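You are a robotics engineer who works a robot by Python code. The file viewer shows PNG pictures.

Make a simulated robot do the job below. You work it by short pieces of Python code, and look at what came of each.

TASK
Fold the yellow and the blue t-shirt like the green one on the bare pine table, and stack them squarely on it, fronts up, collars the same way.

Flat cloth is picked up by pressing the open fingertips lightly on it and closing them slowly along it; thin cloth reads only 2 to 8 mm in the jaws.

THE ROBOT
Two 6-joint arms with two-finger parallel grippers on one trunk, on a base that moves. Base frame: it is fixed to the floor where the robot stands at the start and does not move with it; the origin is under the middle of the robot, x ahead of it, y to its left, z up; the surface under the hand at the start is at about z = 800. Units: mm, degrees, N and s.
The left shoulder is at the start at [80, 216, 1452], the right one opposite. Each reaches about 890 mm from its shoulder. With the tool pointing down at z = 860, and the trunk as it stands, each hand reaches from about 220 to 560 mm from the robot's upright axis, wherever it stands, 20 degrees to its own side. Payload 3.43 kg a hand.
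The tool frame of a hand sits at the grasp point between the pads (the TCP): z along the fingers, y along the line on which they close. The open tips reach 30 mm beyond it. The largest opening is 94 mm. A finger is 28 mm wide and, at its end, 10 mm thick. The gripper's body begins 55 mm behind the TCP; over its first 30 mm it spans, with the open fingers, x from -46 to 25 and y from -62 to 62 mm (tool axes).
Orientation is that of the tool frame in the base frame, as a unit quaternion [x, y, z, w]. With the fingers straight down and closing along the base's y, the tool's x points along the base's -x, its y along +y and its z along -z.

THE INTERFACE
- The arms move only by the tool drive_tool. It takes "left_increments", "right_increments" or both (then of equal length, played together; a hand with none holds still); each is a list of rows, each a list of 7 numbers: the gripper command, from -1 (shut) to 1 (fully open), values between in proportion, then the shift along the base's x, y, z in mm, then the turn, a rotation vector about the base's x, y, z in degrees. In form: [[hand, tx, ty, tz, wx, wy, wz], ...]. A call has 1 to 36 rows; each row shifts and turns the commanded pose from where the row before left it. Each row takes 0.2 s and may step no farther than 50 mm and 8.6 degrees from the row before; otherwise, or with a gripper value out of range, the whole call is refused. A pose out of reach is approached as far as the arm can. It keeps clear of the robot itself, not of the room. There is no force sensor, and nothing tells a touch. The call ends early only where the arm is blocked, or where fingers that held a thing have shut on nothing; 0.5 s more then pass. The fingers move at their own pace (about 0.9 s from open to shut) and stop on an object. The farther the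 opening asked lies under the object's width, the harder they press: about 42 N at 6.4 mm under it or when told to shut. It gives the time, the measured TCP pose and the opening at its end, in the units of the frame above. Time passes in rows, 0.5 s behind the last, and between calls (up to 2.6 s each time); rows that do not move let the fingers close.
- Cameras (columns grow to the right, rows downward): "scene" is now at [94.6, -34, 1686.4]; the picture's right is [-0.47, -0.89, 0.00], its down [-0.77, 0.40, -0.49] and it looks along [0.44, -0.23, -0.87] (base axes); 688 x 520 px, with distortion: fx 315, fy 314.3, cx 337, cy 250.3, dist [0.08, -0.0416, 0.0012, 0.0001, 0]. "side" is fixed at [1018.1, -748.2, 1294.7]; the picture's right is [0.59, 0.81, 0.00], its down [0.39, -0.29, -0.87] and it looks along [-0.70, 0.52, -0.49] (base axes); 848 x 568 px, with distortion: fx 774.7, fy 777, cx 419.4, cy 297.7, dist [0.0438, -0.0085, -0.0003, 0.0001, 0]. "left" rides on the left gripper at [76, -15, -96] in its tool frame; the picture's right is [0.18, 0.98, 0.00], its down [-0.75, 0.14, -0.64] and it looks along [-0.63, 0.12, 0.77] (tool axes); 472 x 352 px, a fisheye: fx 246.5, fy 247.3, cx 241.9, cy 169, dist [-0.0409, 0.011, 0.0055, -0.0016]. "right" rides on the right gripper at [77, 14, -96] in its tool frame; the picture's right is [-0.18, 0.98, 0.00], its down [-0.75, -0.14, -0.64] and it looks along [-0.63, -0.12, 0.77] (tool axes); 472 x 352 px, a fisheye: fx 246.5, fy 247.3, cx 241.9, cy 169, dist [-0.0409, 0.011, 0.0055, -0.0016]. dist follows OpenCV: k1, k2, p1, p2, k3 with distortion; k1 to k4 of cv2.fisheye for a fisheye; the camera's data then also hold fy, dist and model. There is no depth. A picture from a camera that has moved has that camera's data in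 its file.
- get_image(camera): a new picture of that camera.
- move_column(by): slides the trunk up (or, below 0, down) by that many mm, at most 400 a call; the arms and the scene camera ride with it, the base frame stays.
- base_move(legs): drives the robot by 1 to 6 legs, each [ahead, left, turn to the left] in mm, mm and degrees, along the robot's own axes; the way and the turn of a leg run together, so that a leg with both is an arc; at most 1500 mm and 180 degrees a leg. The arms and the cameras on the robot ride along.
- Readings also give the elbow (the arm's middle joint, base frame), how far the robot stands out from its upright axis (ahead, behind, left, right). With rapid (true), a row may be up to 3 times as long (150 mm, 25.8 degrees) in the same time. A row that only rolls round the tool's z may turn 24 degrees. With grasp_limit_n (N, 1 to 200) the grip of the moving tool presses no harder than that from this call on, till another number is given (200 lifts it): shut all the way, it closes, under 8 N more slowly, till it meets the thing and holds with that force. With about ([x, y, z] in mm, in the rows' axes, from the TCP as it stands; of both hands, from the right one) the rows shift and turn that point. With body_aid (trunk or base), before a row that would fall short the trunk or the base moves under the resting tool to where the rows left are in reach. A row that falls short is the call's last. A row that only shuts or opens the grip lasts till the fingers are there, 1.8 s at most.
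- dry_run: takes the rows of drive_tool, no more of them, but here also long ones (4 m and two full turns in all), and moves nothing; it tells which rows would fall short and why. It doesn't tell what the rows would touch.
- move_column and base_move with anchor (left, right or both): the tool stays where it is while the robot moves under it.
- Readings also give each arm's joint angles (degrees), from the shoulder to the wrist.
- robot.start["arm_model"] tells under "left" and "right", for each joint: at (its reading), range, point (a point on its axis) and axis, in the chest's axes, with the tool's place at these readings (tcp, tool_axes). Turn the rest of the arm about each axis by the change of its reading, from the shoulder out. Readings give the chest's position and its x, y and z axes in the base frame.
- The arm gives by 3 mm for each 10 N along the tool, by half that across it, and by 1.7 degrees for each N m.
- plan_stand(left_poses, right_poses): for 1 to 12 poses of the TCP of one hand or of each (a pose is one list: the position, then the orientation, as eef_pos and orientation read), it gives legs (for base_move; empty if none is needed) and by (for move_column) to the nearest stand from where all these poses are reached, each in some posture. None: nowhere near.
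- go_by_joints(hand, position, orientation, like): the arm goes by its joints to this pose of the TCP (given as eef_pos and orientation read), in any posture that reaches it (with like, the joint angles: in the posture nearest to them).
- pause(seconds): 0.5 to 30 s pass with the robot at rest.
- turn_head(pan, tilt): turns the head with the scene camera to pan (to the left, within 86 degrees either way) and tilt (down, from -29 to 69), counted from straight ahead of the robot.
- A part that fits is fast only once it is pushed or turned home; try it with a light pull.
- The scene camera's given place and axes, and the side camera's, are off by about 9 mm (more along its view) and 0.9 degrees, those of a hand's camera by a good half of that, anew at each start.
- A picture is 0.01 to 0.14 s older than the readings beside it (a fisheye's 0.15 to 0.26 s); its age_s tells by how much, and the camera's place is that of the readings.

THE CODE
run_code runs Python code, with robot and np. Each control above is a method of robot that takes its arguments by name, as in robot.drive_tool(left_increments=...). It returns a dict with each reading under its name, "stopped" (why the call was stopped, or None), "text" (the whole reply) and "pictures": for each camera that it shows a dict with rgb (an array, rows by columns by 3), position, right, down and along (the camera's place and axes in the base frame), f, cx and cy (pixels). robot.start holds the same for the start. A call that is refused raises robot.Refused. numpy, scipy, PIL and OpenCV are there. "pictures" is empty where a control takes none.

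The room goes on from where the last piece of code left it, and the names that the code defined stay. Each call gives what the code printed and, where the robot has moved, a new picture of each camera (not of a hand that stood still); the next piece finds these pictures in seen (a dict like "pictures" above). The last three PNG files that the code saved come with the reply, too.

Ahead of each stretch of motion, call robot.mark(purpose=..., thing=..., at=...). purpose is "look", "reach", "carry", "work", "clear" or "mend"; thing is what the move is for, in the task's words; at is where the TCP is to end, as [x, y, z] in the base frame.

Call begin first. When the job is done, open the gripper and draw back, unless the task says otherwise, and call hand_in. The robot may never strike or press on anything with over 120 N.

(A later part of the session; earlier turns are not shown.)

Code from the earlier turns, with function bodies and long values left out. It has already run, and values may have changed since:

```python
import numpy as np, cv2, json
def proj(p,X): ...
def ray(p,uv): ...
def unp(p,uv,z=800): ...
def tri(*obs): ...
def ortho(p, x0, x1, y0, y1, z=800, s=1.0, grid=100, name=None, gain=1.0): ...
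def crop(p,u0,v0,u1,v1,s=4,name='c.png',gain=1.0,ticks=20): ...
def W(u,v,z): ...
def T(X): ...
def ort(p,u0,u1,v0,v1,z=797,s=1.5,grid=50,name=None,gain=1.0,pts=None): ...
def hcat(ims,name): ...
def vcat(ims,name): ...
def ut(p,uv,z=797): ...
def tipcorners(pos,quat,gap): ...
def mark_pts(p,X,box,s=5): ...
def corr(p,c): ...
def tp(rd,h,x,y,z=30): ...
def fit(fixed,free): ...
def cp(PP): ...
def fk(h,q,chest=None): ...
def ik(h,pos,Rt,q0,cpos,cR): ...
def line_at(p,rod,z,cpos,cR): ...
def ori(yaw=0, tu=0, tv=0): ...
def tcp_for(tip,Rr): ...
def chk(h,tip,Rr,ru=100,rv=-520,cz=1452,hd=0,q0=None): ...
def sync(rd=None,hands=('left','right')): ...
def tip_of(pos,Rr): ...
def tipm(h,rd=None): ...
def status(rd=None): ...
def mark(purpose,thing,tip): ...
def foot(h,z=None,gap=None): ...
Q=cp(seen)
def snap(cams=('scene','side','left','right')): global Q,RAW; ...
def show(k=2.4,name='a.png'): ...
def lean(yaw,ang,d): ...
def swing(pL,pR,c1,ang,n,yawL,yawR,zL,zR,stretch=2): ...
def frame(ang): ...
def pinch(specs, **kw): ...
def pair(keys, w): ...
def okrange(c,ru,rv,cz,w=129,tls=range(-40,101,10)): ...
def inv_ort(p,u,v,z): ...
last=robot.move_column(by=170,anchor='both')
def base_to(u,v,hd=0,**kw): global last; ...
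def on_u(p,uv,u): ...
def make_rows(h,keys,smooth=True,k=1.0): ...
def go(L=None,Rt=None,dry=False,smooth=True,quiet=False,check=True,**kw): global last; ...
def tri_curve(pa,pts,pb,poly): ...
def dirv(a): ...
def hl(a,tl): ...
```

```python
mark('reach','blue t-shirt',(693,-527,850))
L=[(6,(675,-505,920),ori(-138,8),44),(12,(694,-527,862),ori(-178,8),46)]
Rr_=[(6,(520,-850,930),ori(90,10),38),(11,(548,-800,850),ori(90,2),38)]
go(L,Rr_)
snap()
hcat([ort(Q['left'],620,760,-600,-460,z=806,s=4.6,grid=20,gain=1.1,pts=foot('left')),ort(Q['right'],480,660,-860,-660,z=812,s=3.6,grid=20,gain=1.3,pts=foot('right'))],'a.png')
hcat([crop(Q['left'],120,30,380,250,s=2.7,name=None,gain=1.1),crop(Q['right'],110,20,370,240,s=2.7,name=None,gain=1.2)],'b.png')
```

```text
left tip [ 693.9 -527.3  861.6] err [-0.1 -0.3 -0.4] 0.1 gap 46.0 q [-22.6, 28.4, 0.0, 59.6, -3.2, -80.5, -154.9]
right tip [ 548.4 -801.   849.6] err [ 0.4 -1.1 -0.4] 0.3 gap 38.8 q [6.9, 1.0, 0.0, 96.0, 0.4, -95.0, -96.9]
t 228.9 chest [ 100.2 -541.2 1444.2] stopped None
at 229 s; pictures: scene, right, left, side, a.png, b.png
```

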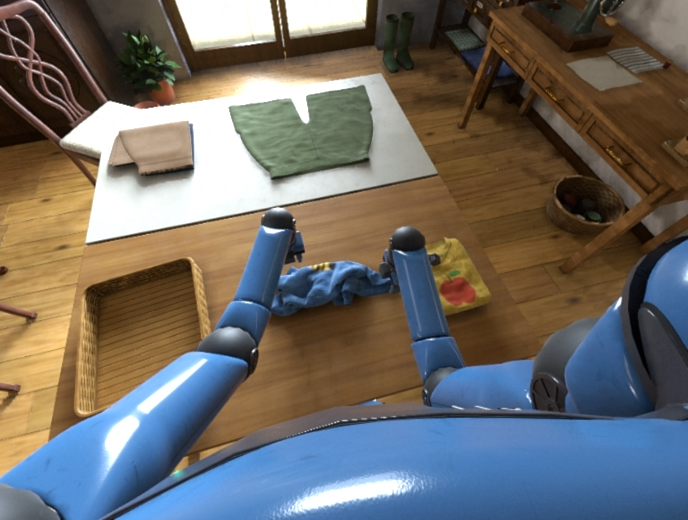

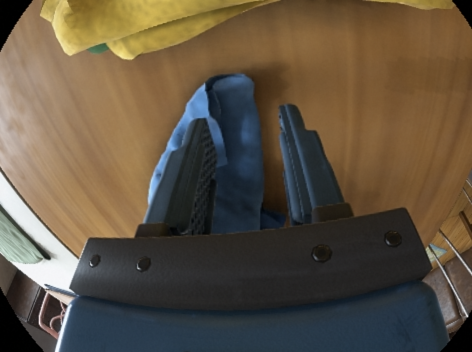

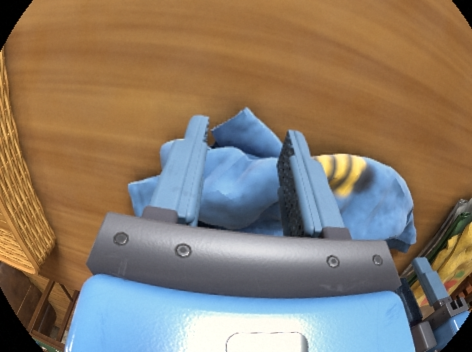

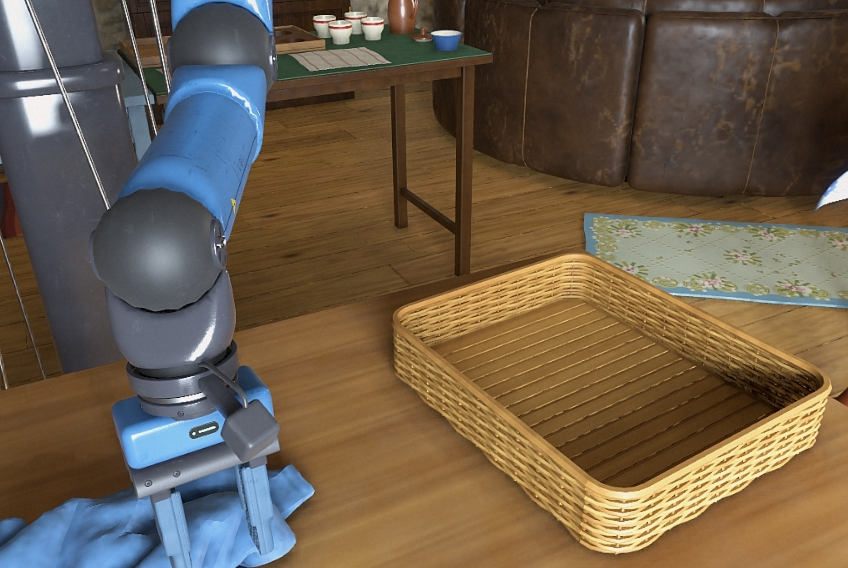

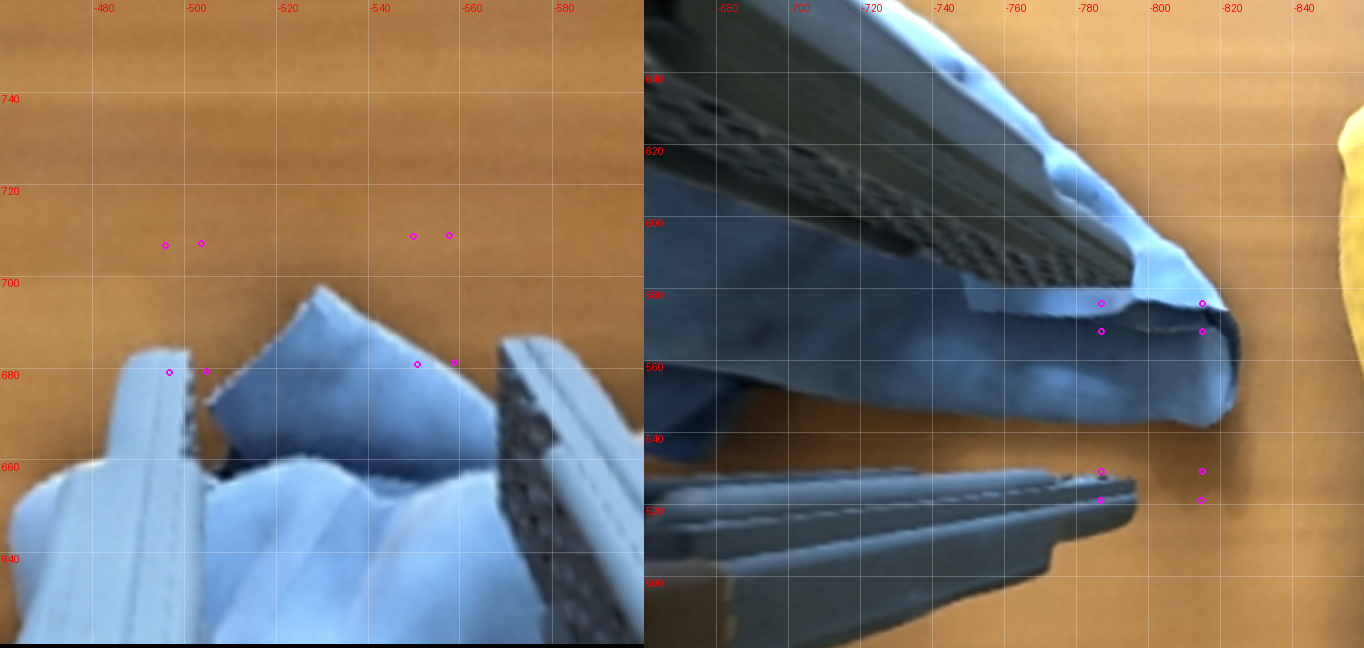

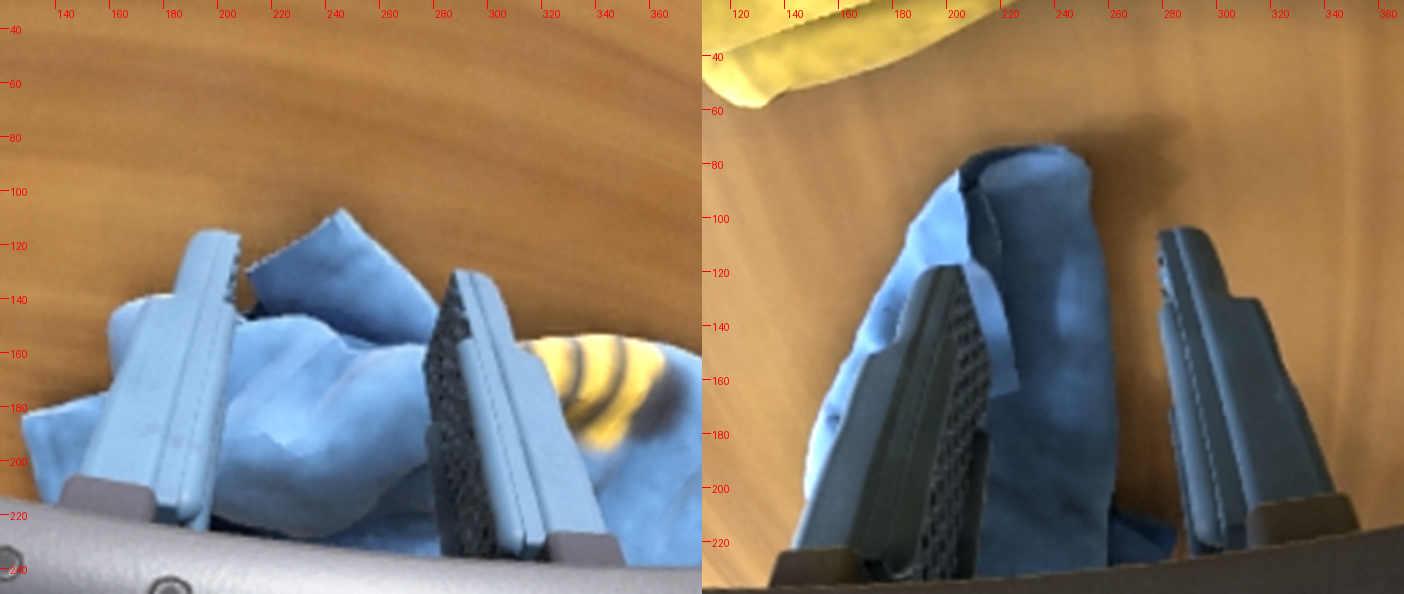

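```python
mark('reach','blue t-shirt',(691,-532,801))
o=ori(-178,5)
L=[(3,(696,-532,815),o,50),(4,(691,-532,801.3),o,50),(5,(691,-532,801.3),o,43),(9,(691,-531.5,801.3),o,14),(10,(691,-531,801.3),o,0),(11,(691.5,-531,801.3),o,0),(12,(692,-531,801.3),o,0),(13,None,o,0)]
o=ori(90,3)
Rr_=[(3,(549,-793,815),o,32),(4,(549,-793,800.5),o,32),(7,(549,-793,800.5),o,32),(8,(550,-793,800.5),o,25),(9,(553,-793,800.5),o,14),(10,(556,-793,800.5),o,0),(11,(558,-793,800.5),o,0),(12,(559,-793,800.5),o,0),(13,None,o,0)]
go(L,Rr_,smooth=False)
if min(last['left_finger_gap'],last['right_finger_gap'])>1.5:
    mark('work','blue t-shirt',(690,-450,880))
    go([(3,(705,-505,830),ori(-165,10),0),(7,(680,-420,900),ori(-135,14),0)],[(7,(575,-790,900),ori(90,10),0)])
snap()
hcat([crop(Q['left'],100,30,400,250,s=2.3,name=None,gain=1.1),crop(Q['right'],90,20,390,240,s=2.3,name=None,gain=1.2)],'b.png')
```

```text
left tip [ 690.4 -531.5  802.5] err [-1.6 -0.4  1.2] 0.2 gap 4.8 q [-22.6, 36.0, 0.0, 35.4, -2.0, -66.8, -154.5]
right tip [ 558.8 -793.7  803.2] err [-0.3 -0.6  2.7] 0.3 gap 2.4 q [5.5, 2.4, 0.0, 85.9, 0.3, -85.1, -95.5]
t 233.1 chest [  98.5 -540.7 1444.2] stopped None
left tip [ 679.6 -419.8  900.5] err [-0.3  0.2  0.5] 0.2 gap 4.4 q [-11.8, 15.7, 0.0, 85.2, -2.7, -87.3, -123.4]
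right tip [ 574.4 -790.6  899.7] err [-0.4 -0.6 -0.2] 0.3 gap 2.4 q [5.2, 0.6, 0.0, 104.9, 0.8, -95.9, -95.1]
t 235.0 chest [ 100.2 -541.  1444.2] stopped None
at 236 s; pictures: scene, right, left, side, b.png
```

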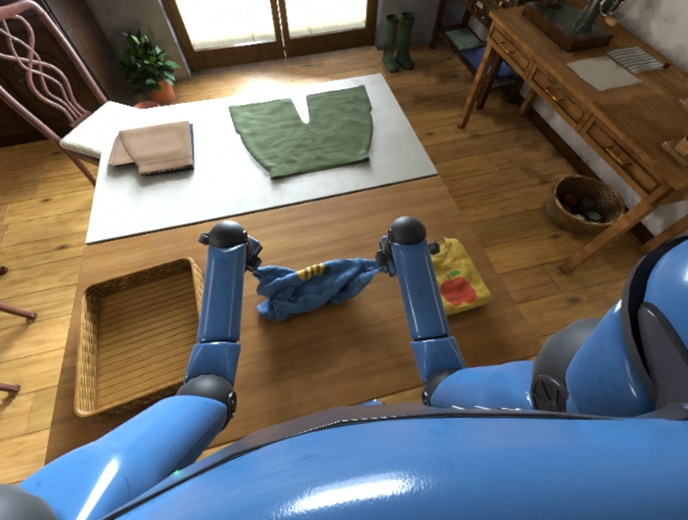

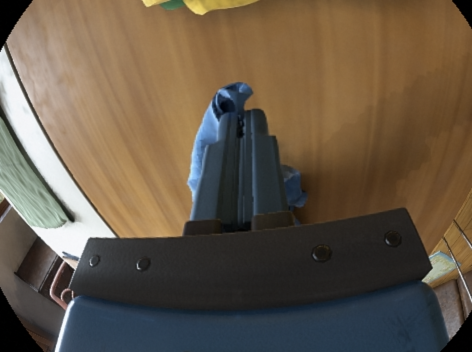

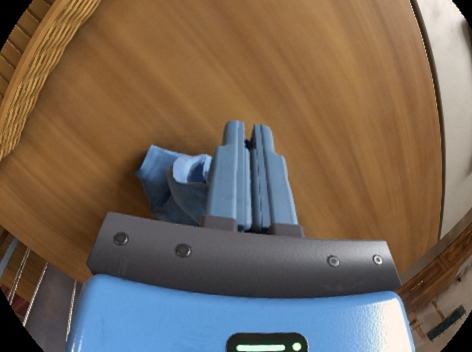

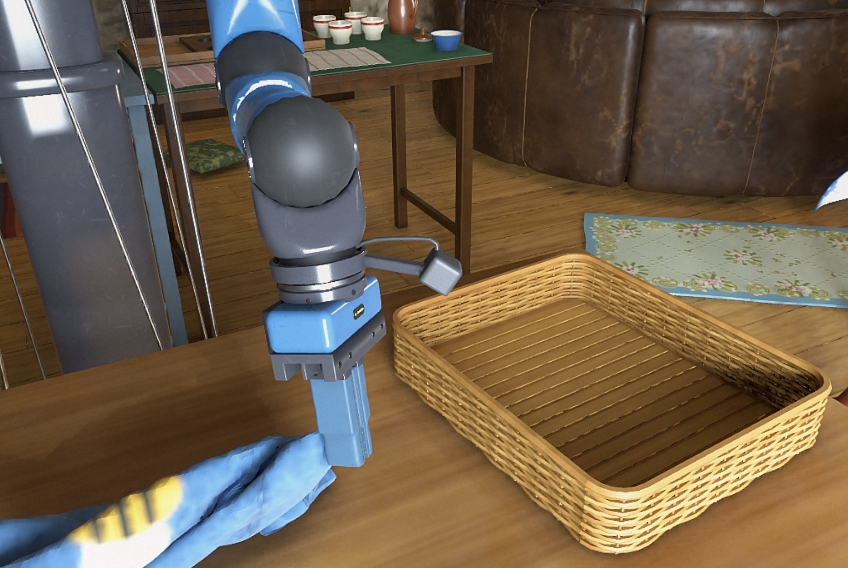

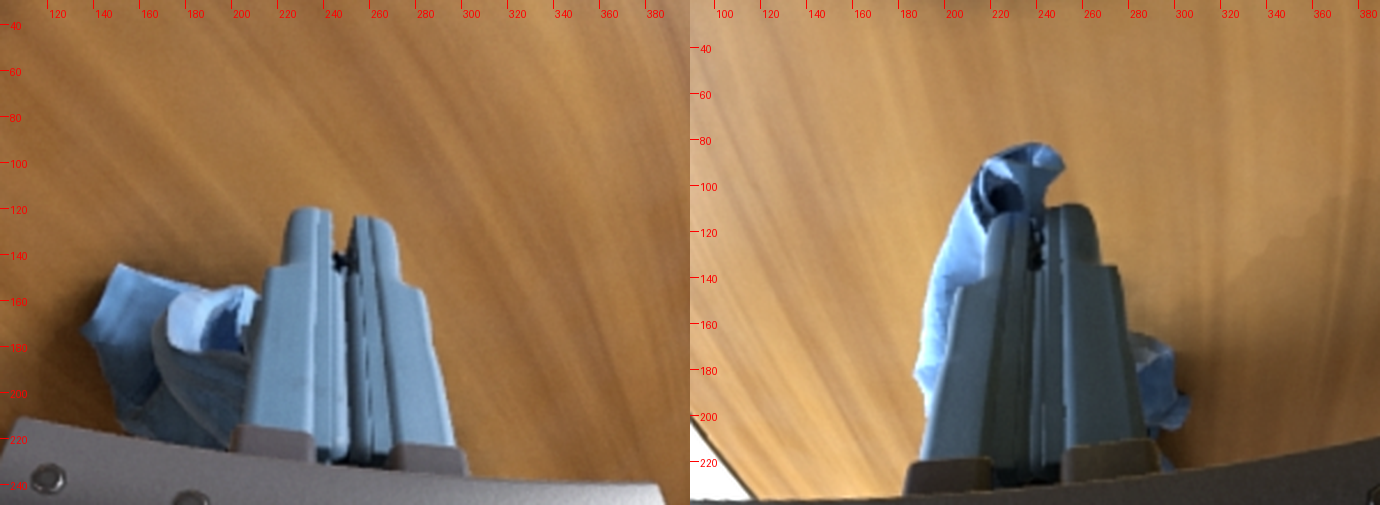

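```python
mark('work','blue t-shirt',(660,-345,1280))
L=[(5,(650,-375,1020),ori(-108,28),0),(13,(660,-345,1280),ori(-90,62),0)]
Rr_=[(5,(610,-765,1020),ori(90,26),0),(13,(660,-745,1280),ori(90,62),0)]
go(L,Rr_)
snap()
crop(Q['scene'],150,110,450,330,s=4,name='a.png',gain=1.5)
```

```text
left tip [ 659.9 -345.8 1280.1] err [-0.1 -0.8  0.1] 0.3 gap 4.4 q [-4.1, 15.2, 0.0, 145.2, -3.9, -98.5, -88.8]
right tip [ 660.3 -746.4 1279.7] err [ 0.2 -1.3 -0.3] 0.2 gap 2.4 q [-2.5, 15.1, 0.0, 145.0, -2.3, -98.1, -89.3]
t 238.8 chest [ 100.6 -541.3 1444.2] stopped None
at 239 s; pictures: scene, right, left, side, a.png
```

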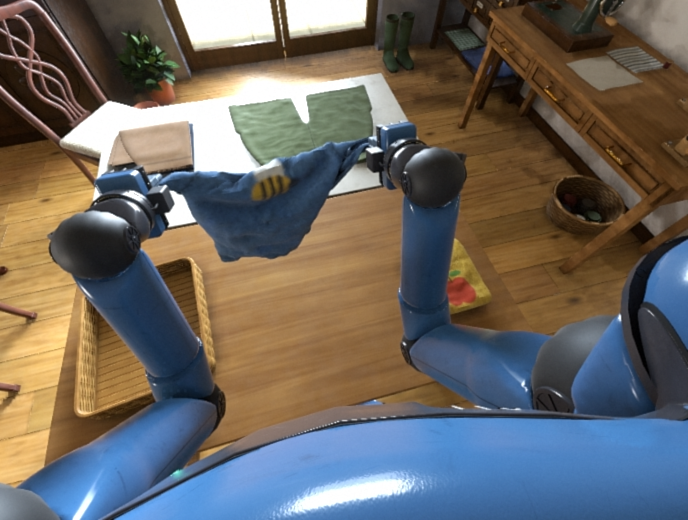

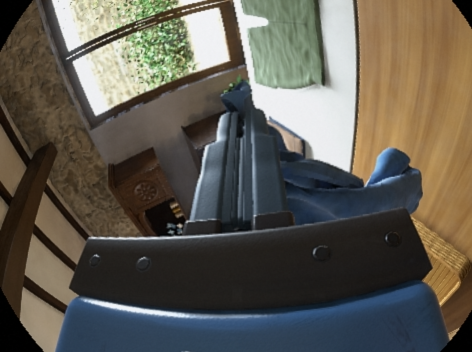

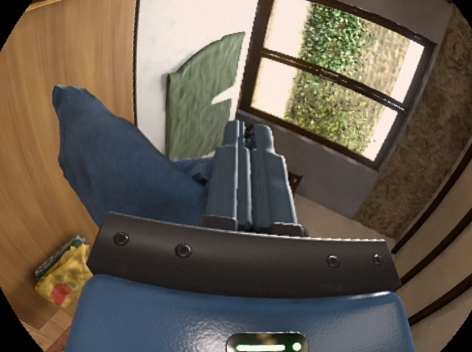

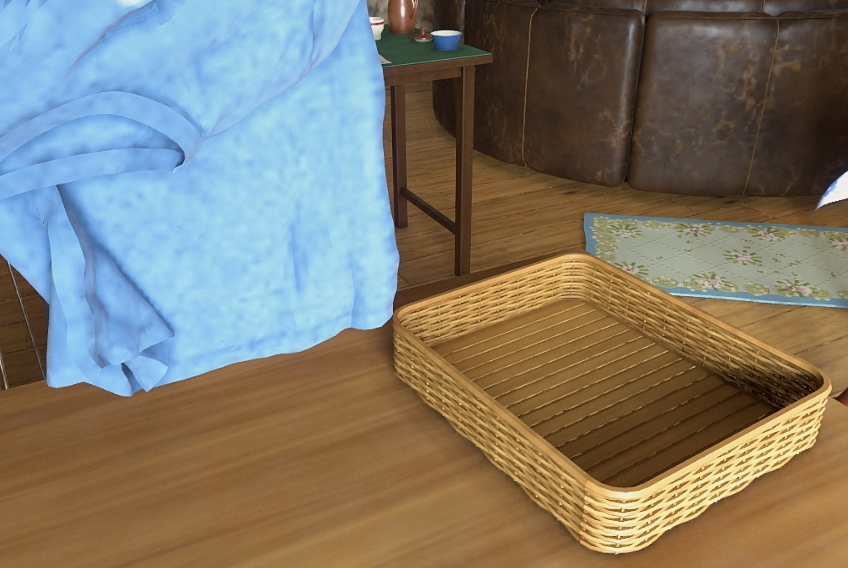

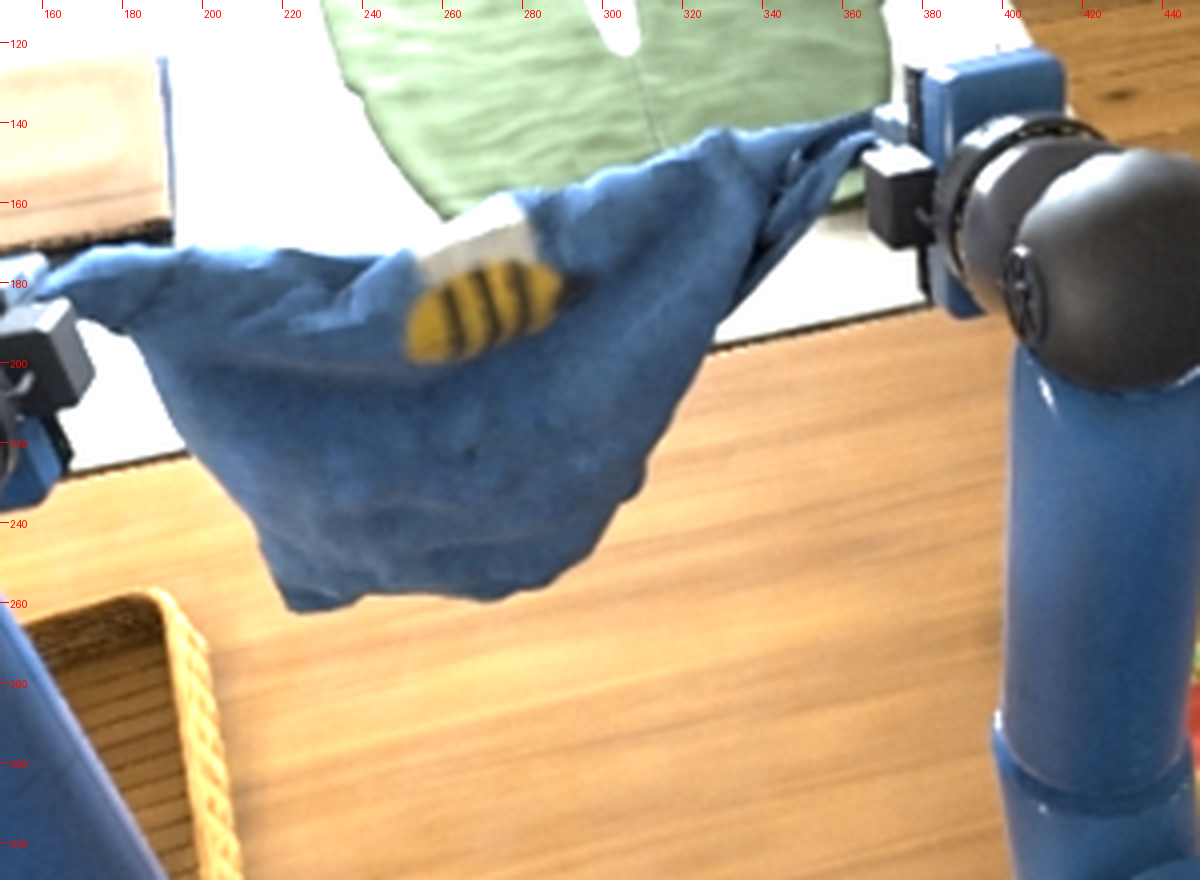

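```python
print('hem left',[T(tri((Q['side'],(392,318)),(Q['scene'],(222,261)),(Q['left'],(56,88)))[0]),tri((Q['side'],(392,318)),(Q['scene'],(222,261)),(Q['left'],(56,88)))[1]])
print(on_u(Q['side'],[(392,318),(300,350),(200,372),(130,394),(50,386),(170,338),(190,165),(60,180),(385,80)],665))
print(on_u(Q['scene'],[(222,261),(272,259),(297,248),(310,232),(270,185),(328,142),(183,192)],665))
```

```text
hem left [array([ 655.3, -372.7, 1000.3]), [2.7, 4.2, 5.4]]
[[ 665.  -374.7 1004.2]
 [ 665.  -447.3  997.9]
 [ 665.  -517.4 1001.6]
 [ 665.  -562.7  999.1]
 [ 665.  -605.6 1019.7]
 [ 665.  -532.1 1032.5]
 [ 665.  -502.5 1143.4]
 [ 665.  -572.6 1146.1]
 [ 665.  -374.2 1178.3]]
[[ 665.  -364.3  981.1]
 [ 665.  -484.3  937.2]
 [ 665.  -557.3  964.4]
 [ 665.  -598.6 1025.2]
 [ 665.  -533.3 1215.4]
 [ 665.  -656.4 1294.5]
 [ 665.  -375.7 1238.8]]
at 239 s; pictures: none, as the robot has not moved
```

```python
mark('work','blue t-shirt',(475,-350,828))
L,Rr_=pair([(6,(805,-565,1135),0,58,0,428),(9,(765,-567,1060),0,52,0,430),(13,(660,-568,965),0,40,0,430),(17,(555,-568,878),0,28,0,432),(21,(472,-568,828),0,16,0,434)],430)
go(L,Rr_)
snap()
ort(Q['scene'],330,850,-880,-260,z=812,s=2.1,name='a.png',gain=1.4)
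crop(Q['side'],0,300,460,568,s=3,name='b.png')
```

```text
left tip [ 470.8 -351.   828. ] err [-1.1  0.1 -0. ] 0.4 gap 4.4 q [-6.1, -20.3, 0.0, 110.2, -1.6, -74.0, -83.9]
right tip [ 471.7 -785.6  827.4] err [-0.3 -0.7 -0.6] 0.1 gap 2.4 q [7.1, -19.9, 0.0, 109.8, 2.2, -74.1, -97.5]
t 244.6 chest [ 100.2 -541.2 1444.2] stopped None
at 245 s; pictures: scene, right, left, side, a.png, b.png
```

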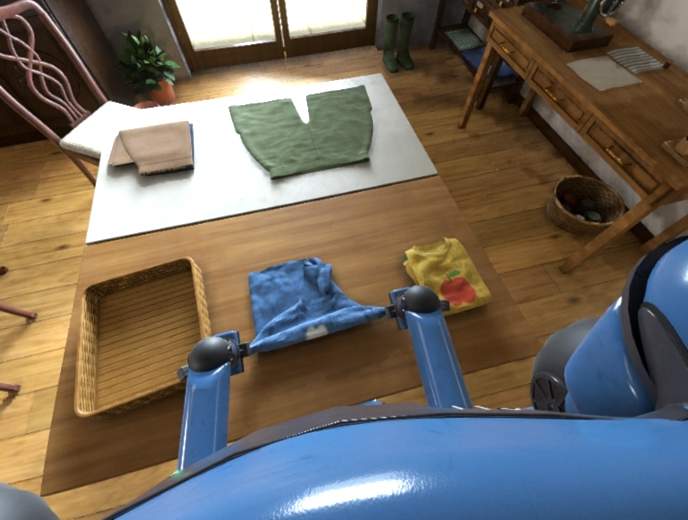

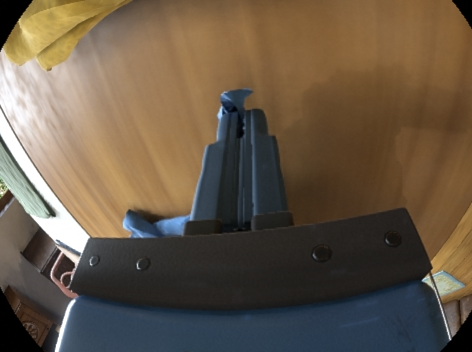

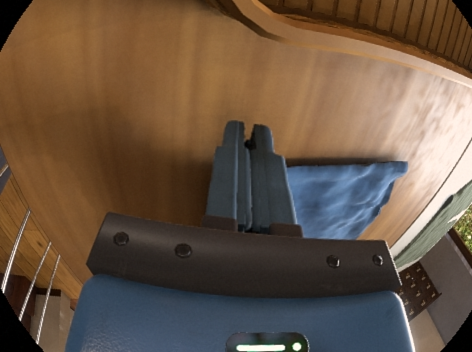

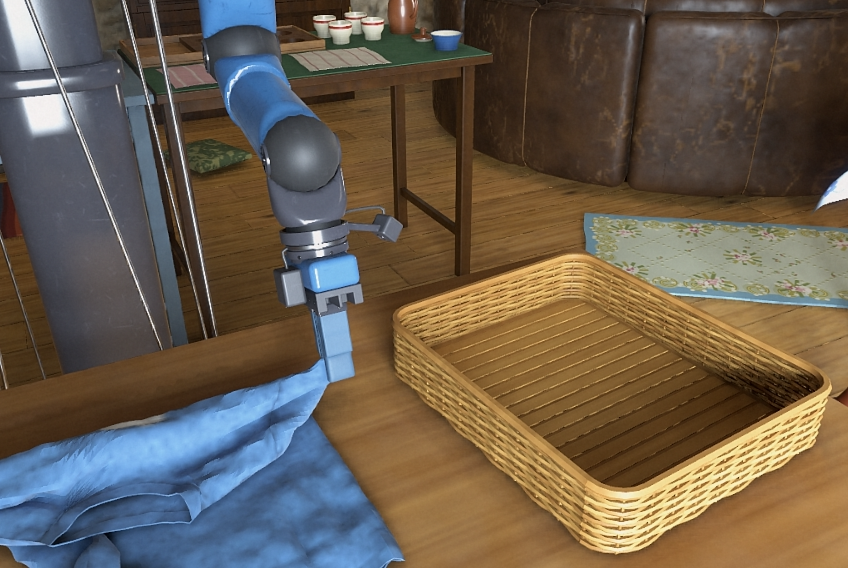

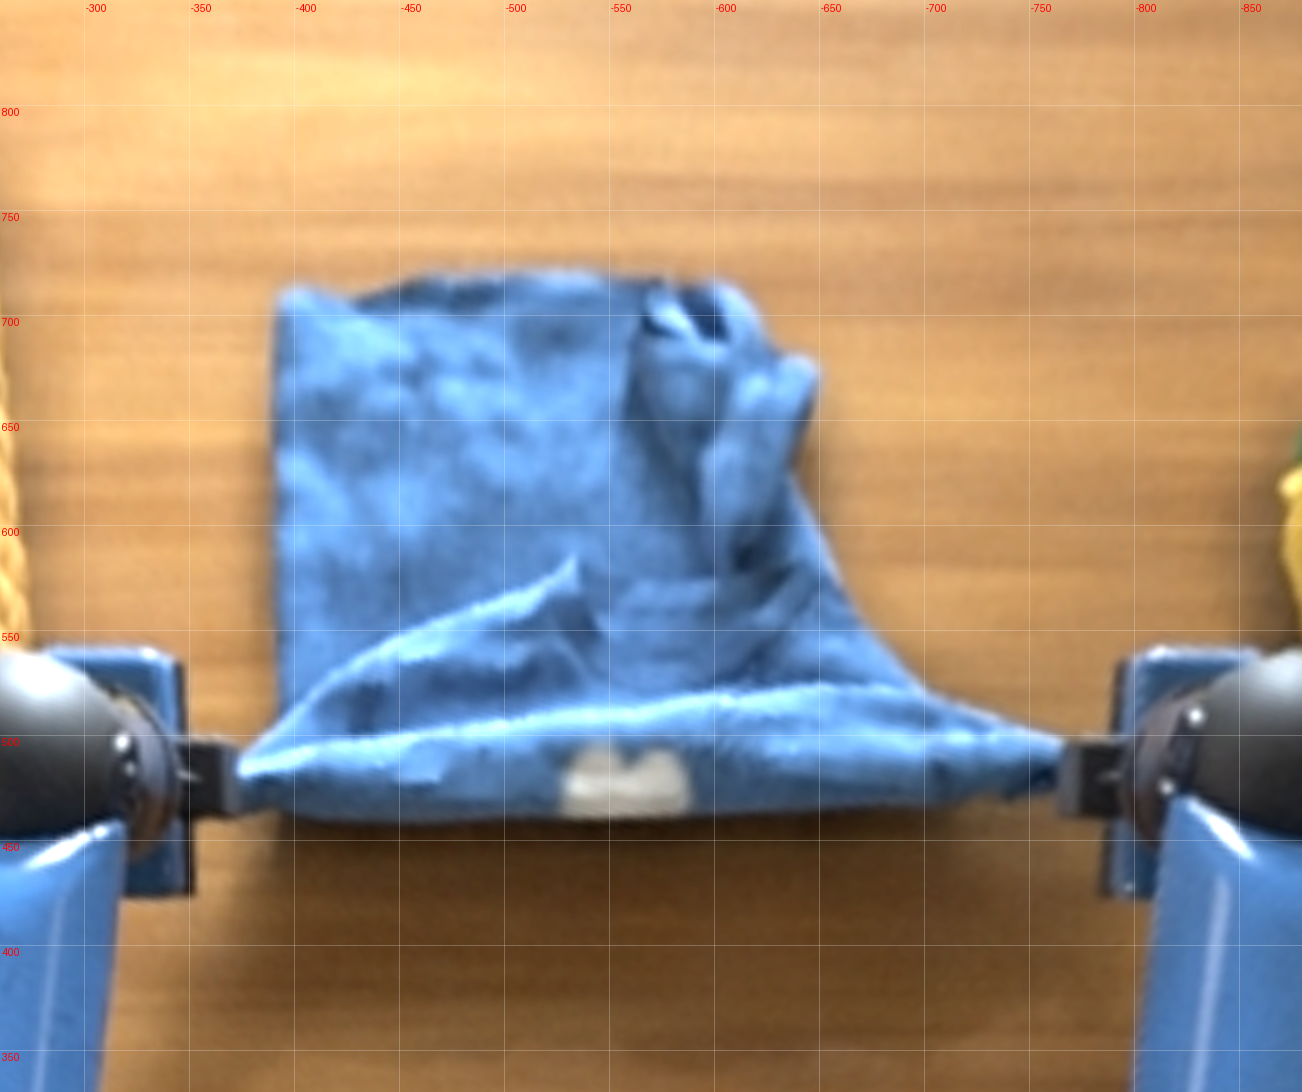

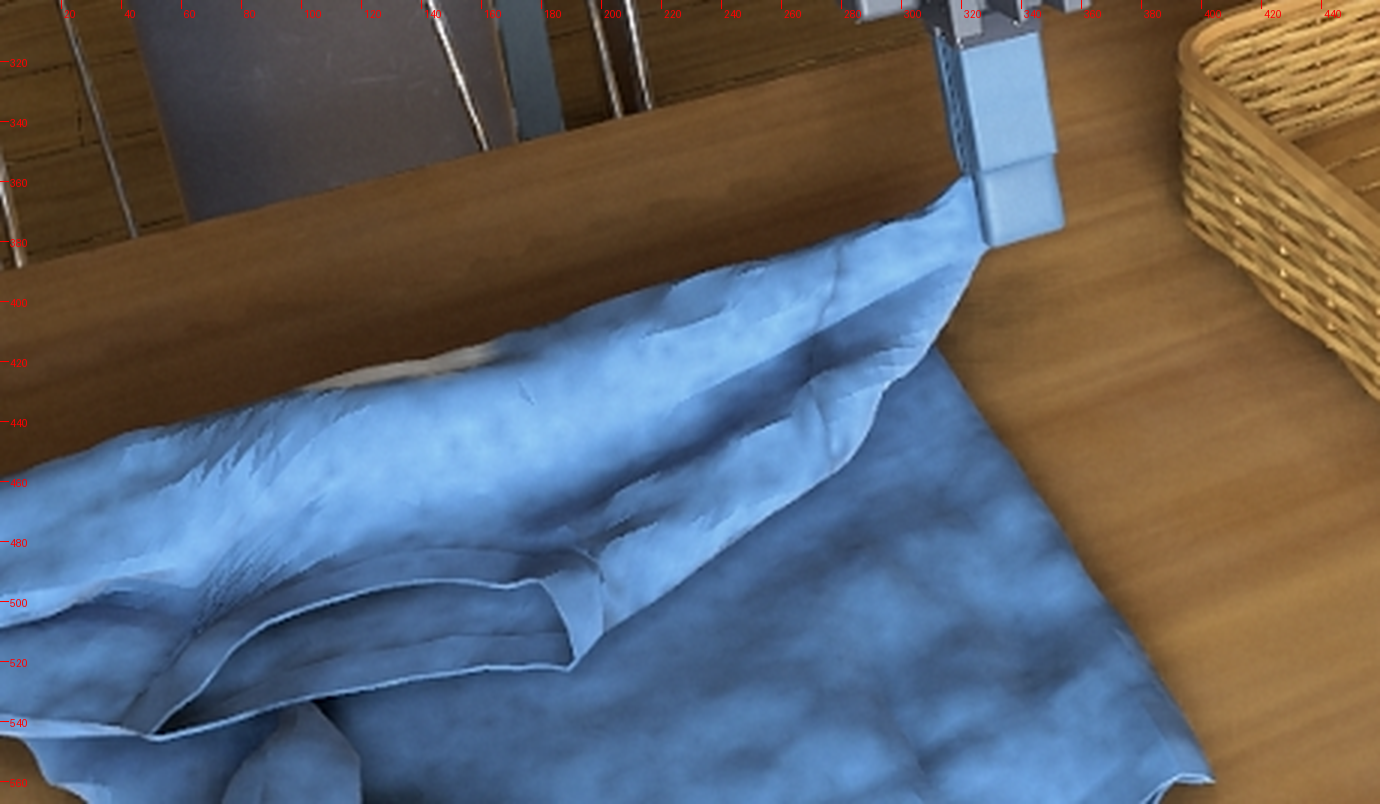

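```python
mark('clear','blue t-shirt',(480,-340,870))
L=[(2,(471,-352,812),ori(-90,10),0),(4,(471,-350,812),None,24),(6,(478,-335,850),None,30),(13,(660,-400,875),ori(-90,6),38)]
Rr_=[(2,(471,-783,812),ori(90,10),0),(4,(471,-785,812),None,24),(6,(478,-795,850),None,30),(13,(650,-665,900),ori(90,6),50)]
go(L,Rr_)
snap()
ort(Q['right'],520,800,-740,-480,z=820,s=3.6,grid=20,gain=1.3,name='a.png')
hcat([crop(Q['left'],100,0,400,250,s=2.3,name=None,gain=1.1),crop(Q['right'],90,0,390,250,s=2.3,name=None,gain=1.2)],'b.png')
ort(Q['scene'],330,850,-880,-260,z=812,s=2.1,name='c.png',gain=1.4)
```

```text
left tip [ 659.3 -400.4  874.7] err [-0.6 -0.5 -0.3] 0.3 gap 36.8 q [-9.3, 16.9, 0.0, 79.9, -1.1, -90.9, -80.8]
right tip [ 651.1 -666.3  899.3] err [ 0.9 -1.3 -0.7] 0.4 gap 50.0 q [-11.7, 16.1, 0.0, 85.4, -1.3, -95.3, -78.5]
t 249.5 chest [ 100.6 -541.1 1444.2] stopped None
at 250 s; pictures: scene, right, left, side, a.png, b.png, c.png
```

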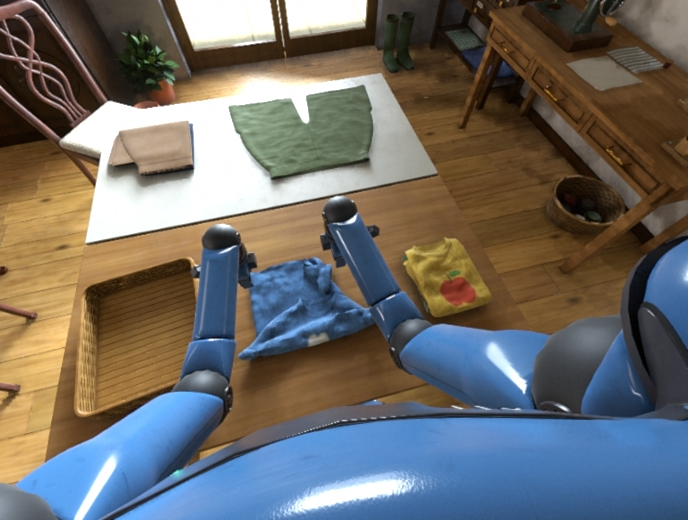

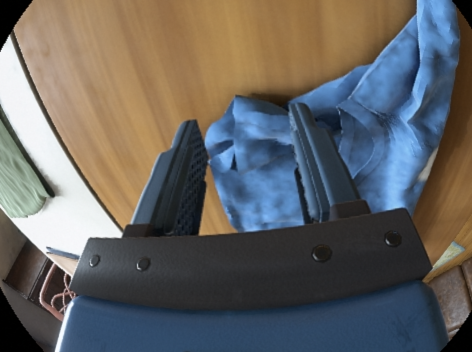

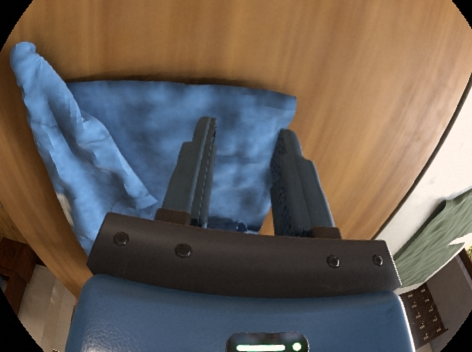

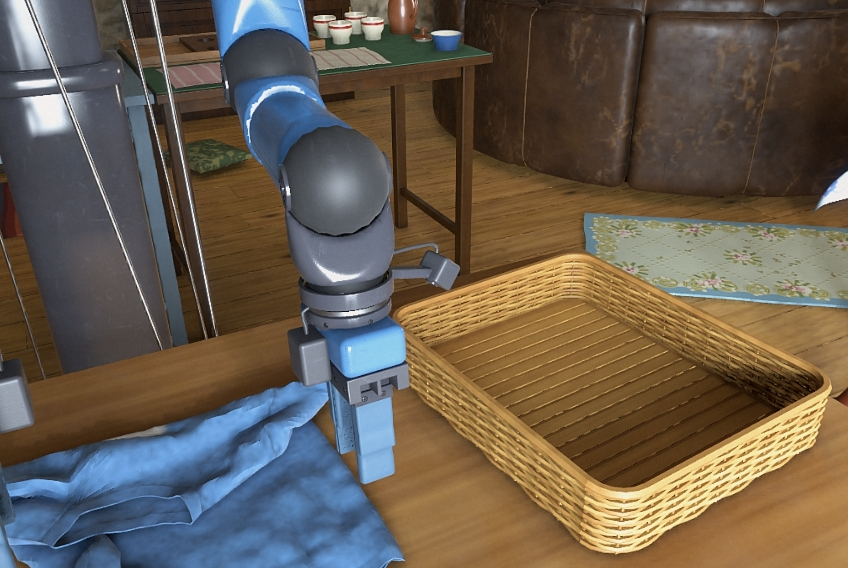

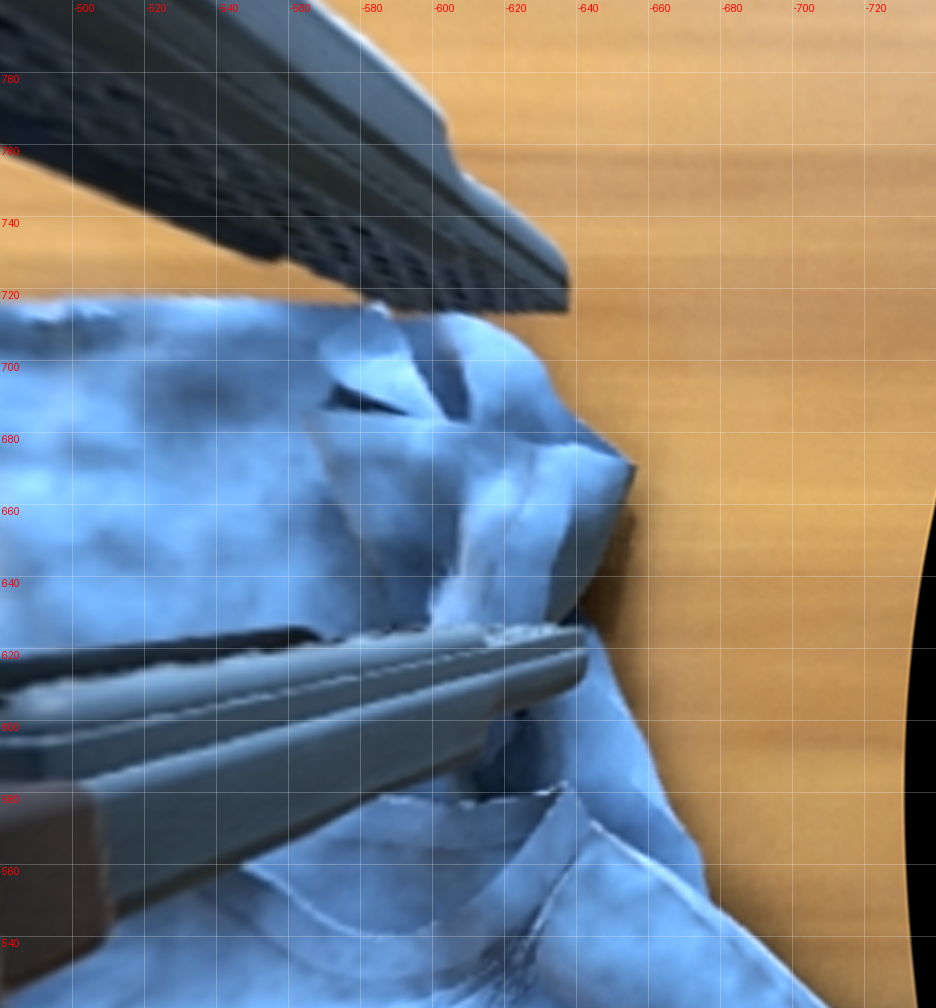

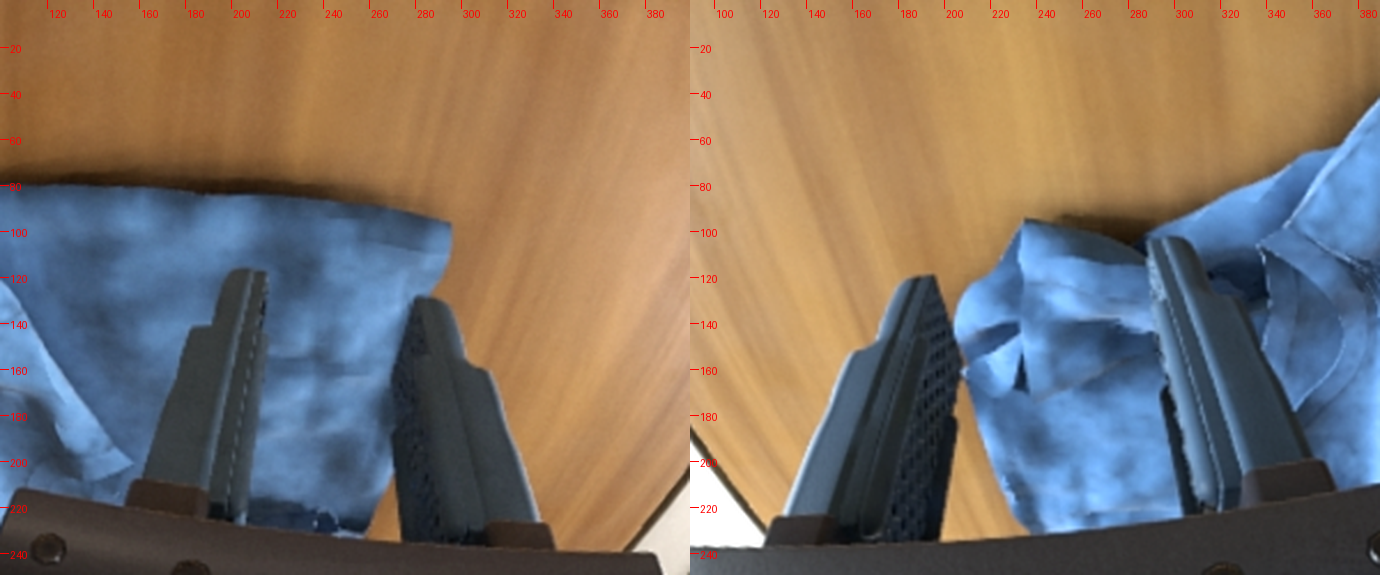

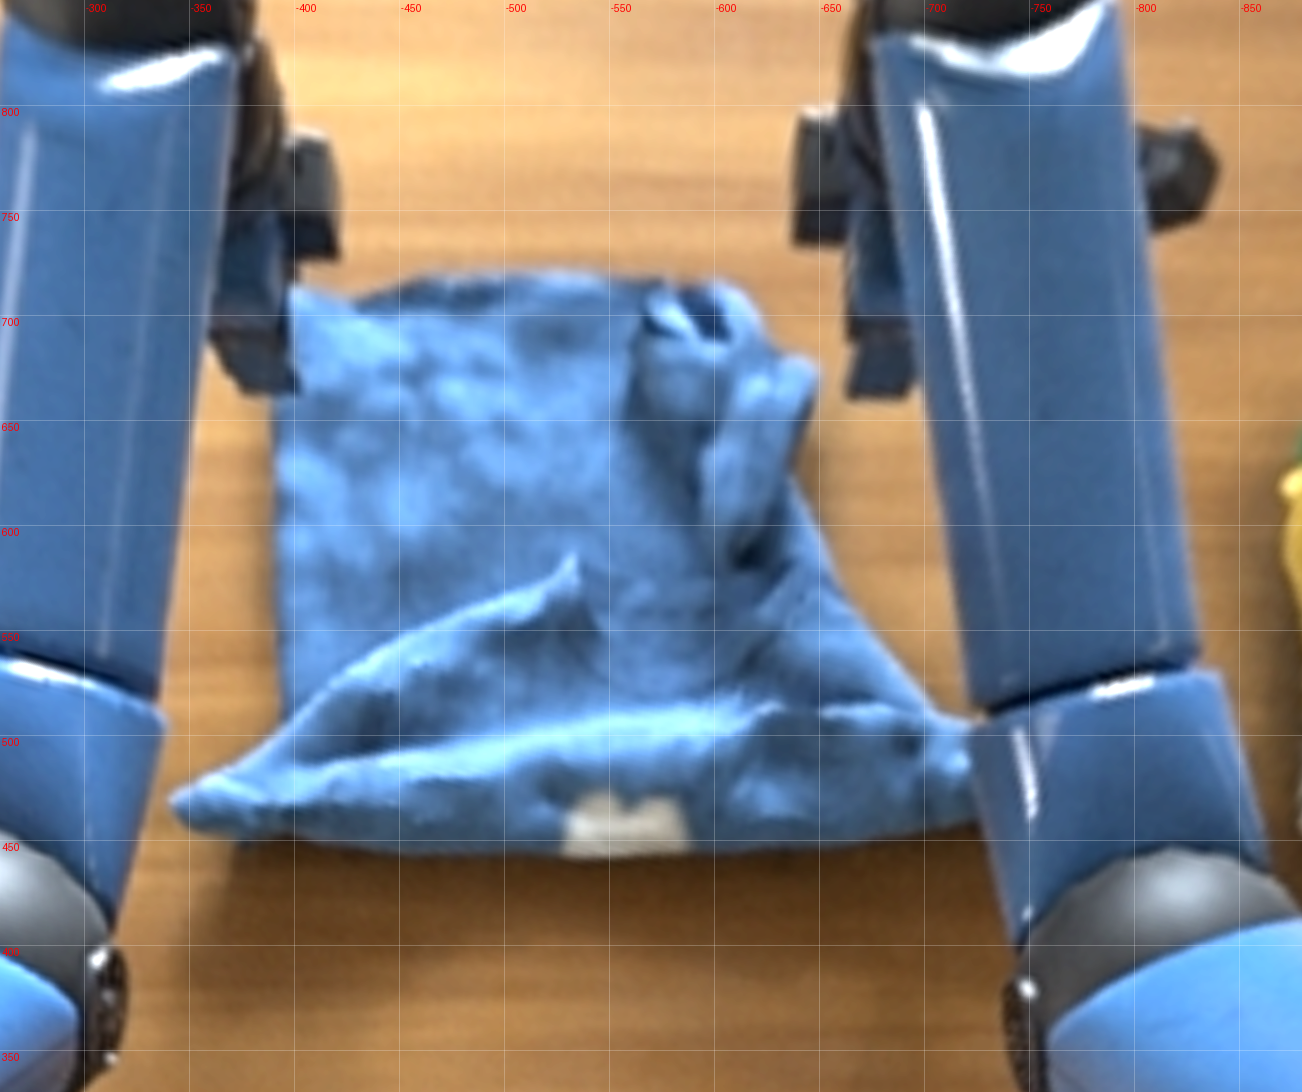

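```python
status()
snap()
from PIL import Image
ort(Q['scene'],280,880,-1100,-250,z=803,s=1.4,grid=50,name='a.png')
Image.fromarray(Q['side']['rgb']).save('b.png')
Image.fromarray(np.hstack([Q['left']['rgb'],Q['right']['rgb']])).resize((1416,528)).save('c.png')
```

```text
left tip [ 659.3 -400.4  874.7] err [-0.6 -0.5 -0.3] 0.3 gap 36.8 q [-9.3, 16.9, 0.0, 79.9, -1.1, -90.9, -80.8]
right tip [ 651.1 -666.3  899.3] err [ 0.9 -1.3 -0.7] 0.4 gap 50.0 q [-11.7, 16.1, 0.0, 85.4, -1.3, -95.3, -78.5]
t 249.5 chest [ 100.6 -541.1 1444.2] stopped None
at 250 s; pictures: a.png, b.png, c.png
```

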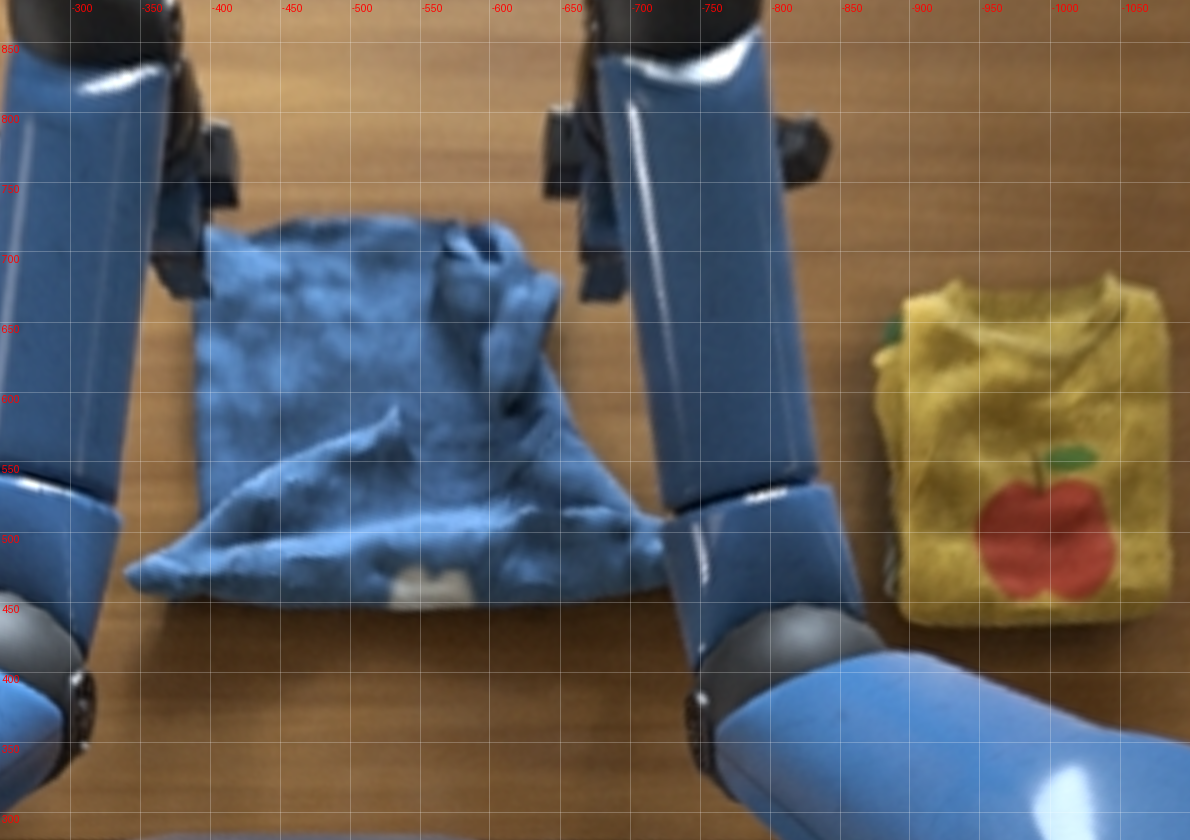

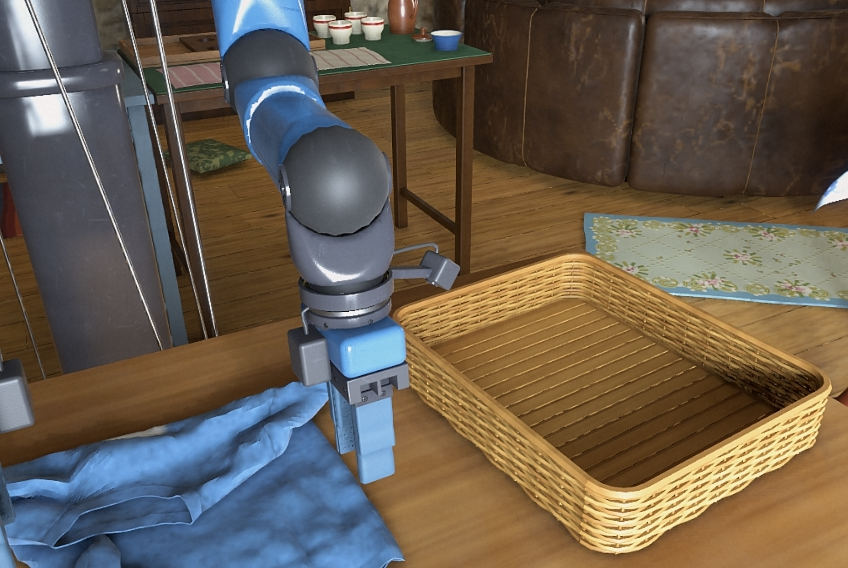

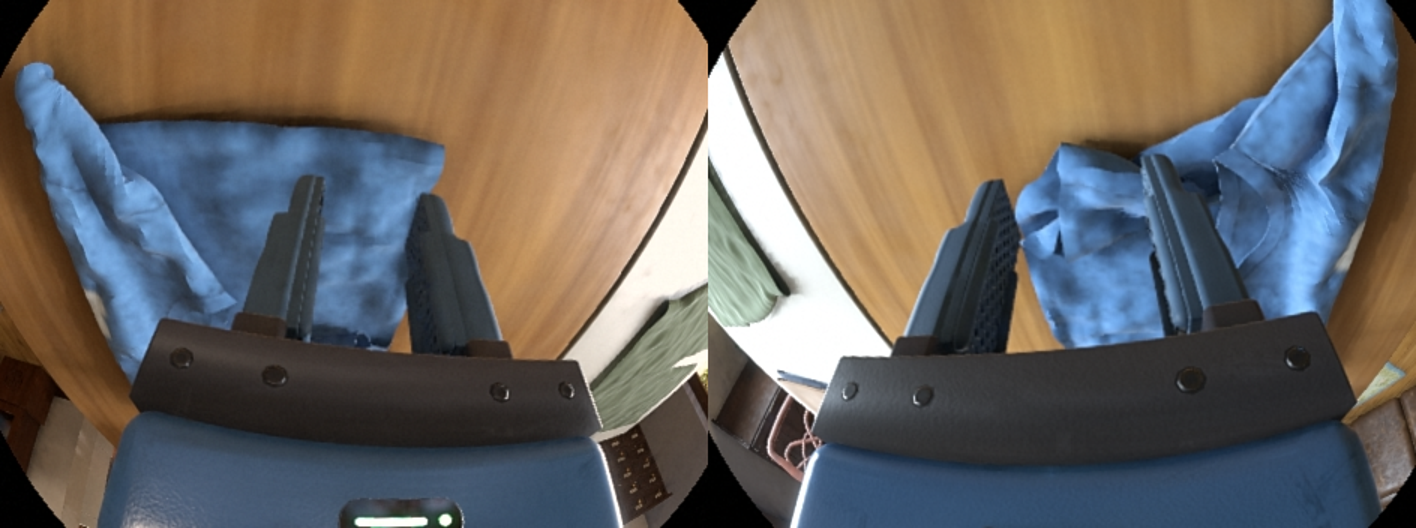

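```python
a=crop(Q['right'],190,70,380,250,s=6,name='a.png',gain=1.2)
b=ort(Q['right'],520,780,-760,-480,z=812,s=3.5,grid=20,name='b.png',gain=1.2)
c=ort(Q['scene'],520,780,-760,-480,z=812,s=3.5,grid=20,name='c.png',gain=1.2)
import dis
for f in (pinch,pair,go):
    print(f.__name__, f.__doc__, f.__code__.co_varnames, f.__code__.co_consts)
```

```text
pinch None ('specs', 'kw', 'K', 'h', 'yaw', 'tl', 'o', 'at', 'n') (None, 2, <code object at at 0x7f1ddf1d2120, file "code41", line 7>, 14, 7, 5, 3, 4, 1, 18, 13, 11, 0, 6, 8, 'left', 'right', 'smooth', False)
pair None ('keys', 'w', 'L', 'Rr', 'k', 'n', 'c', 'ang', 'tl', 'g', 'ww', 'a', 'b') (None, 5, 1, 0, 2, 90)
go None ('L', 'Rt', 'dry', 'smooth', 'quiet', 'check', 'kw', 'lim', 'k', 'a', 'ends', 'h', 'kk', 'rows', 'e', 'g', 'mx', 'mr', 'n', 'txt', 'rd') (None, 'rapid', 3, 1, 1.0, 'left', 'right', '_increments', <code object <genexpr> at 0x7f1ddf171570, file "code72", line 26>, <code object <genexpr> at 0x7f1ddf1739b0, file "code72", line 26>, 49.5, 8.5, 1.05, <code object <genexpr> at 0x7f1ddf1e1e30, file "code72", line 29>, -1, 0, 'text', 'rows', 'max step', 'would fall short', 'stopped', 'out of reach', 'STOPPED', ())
at 250 s; pictures: a.png, b.png, c.png
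```

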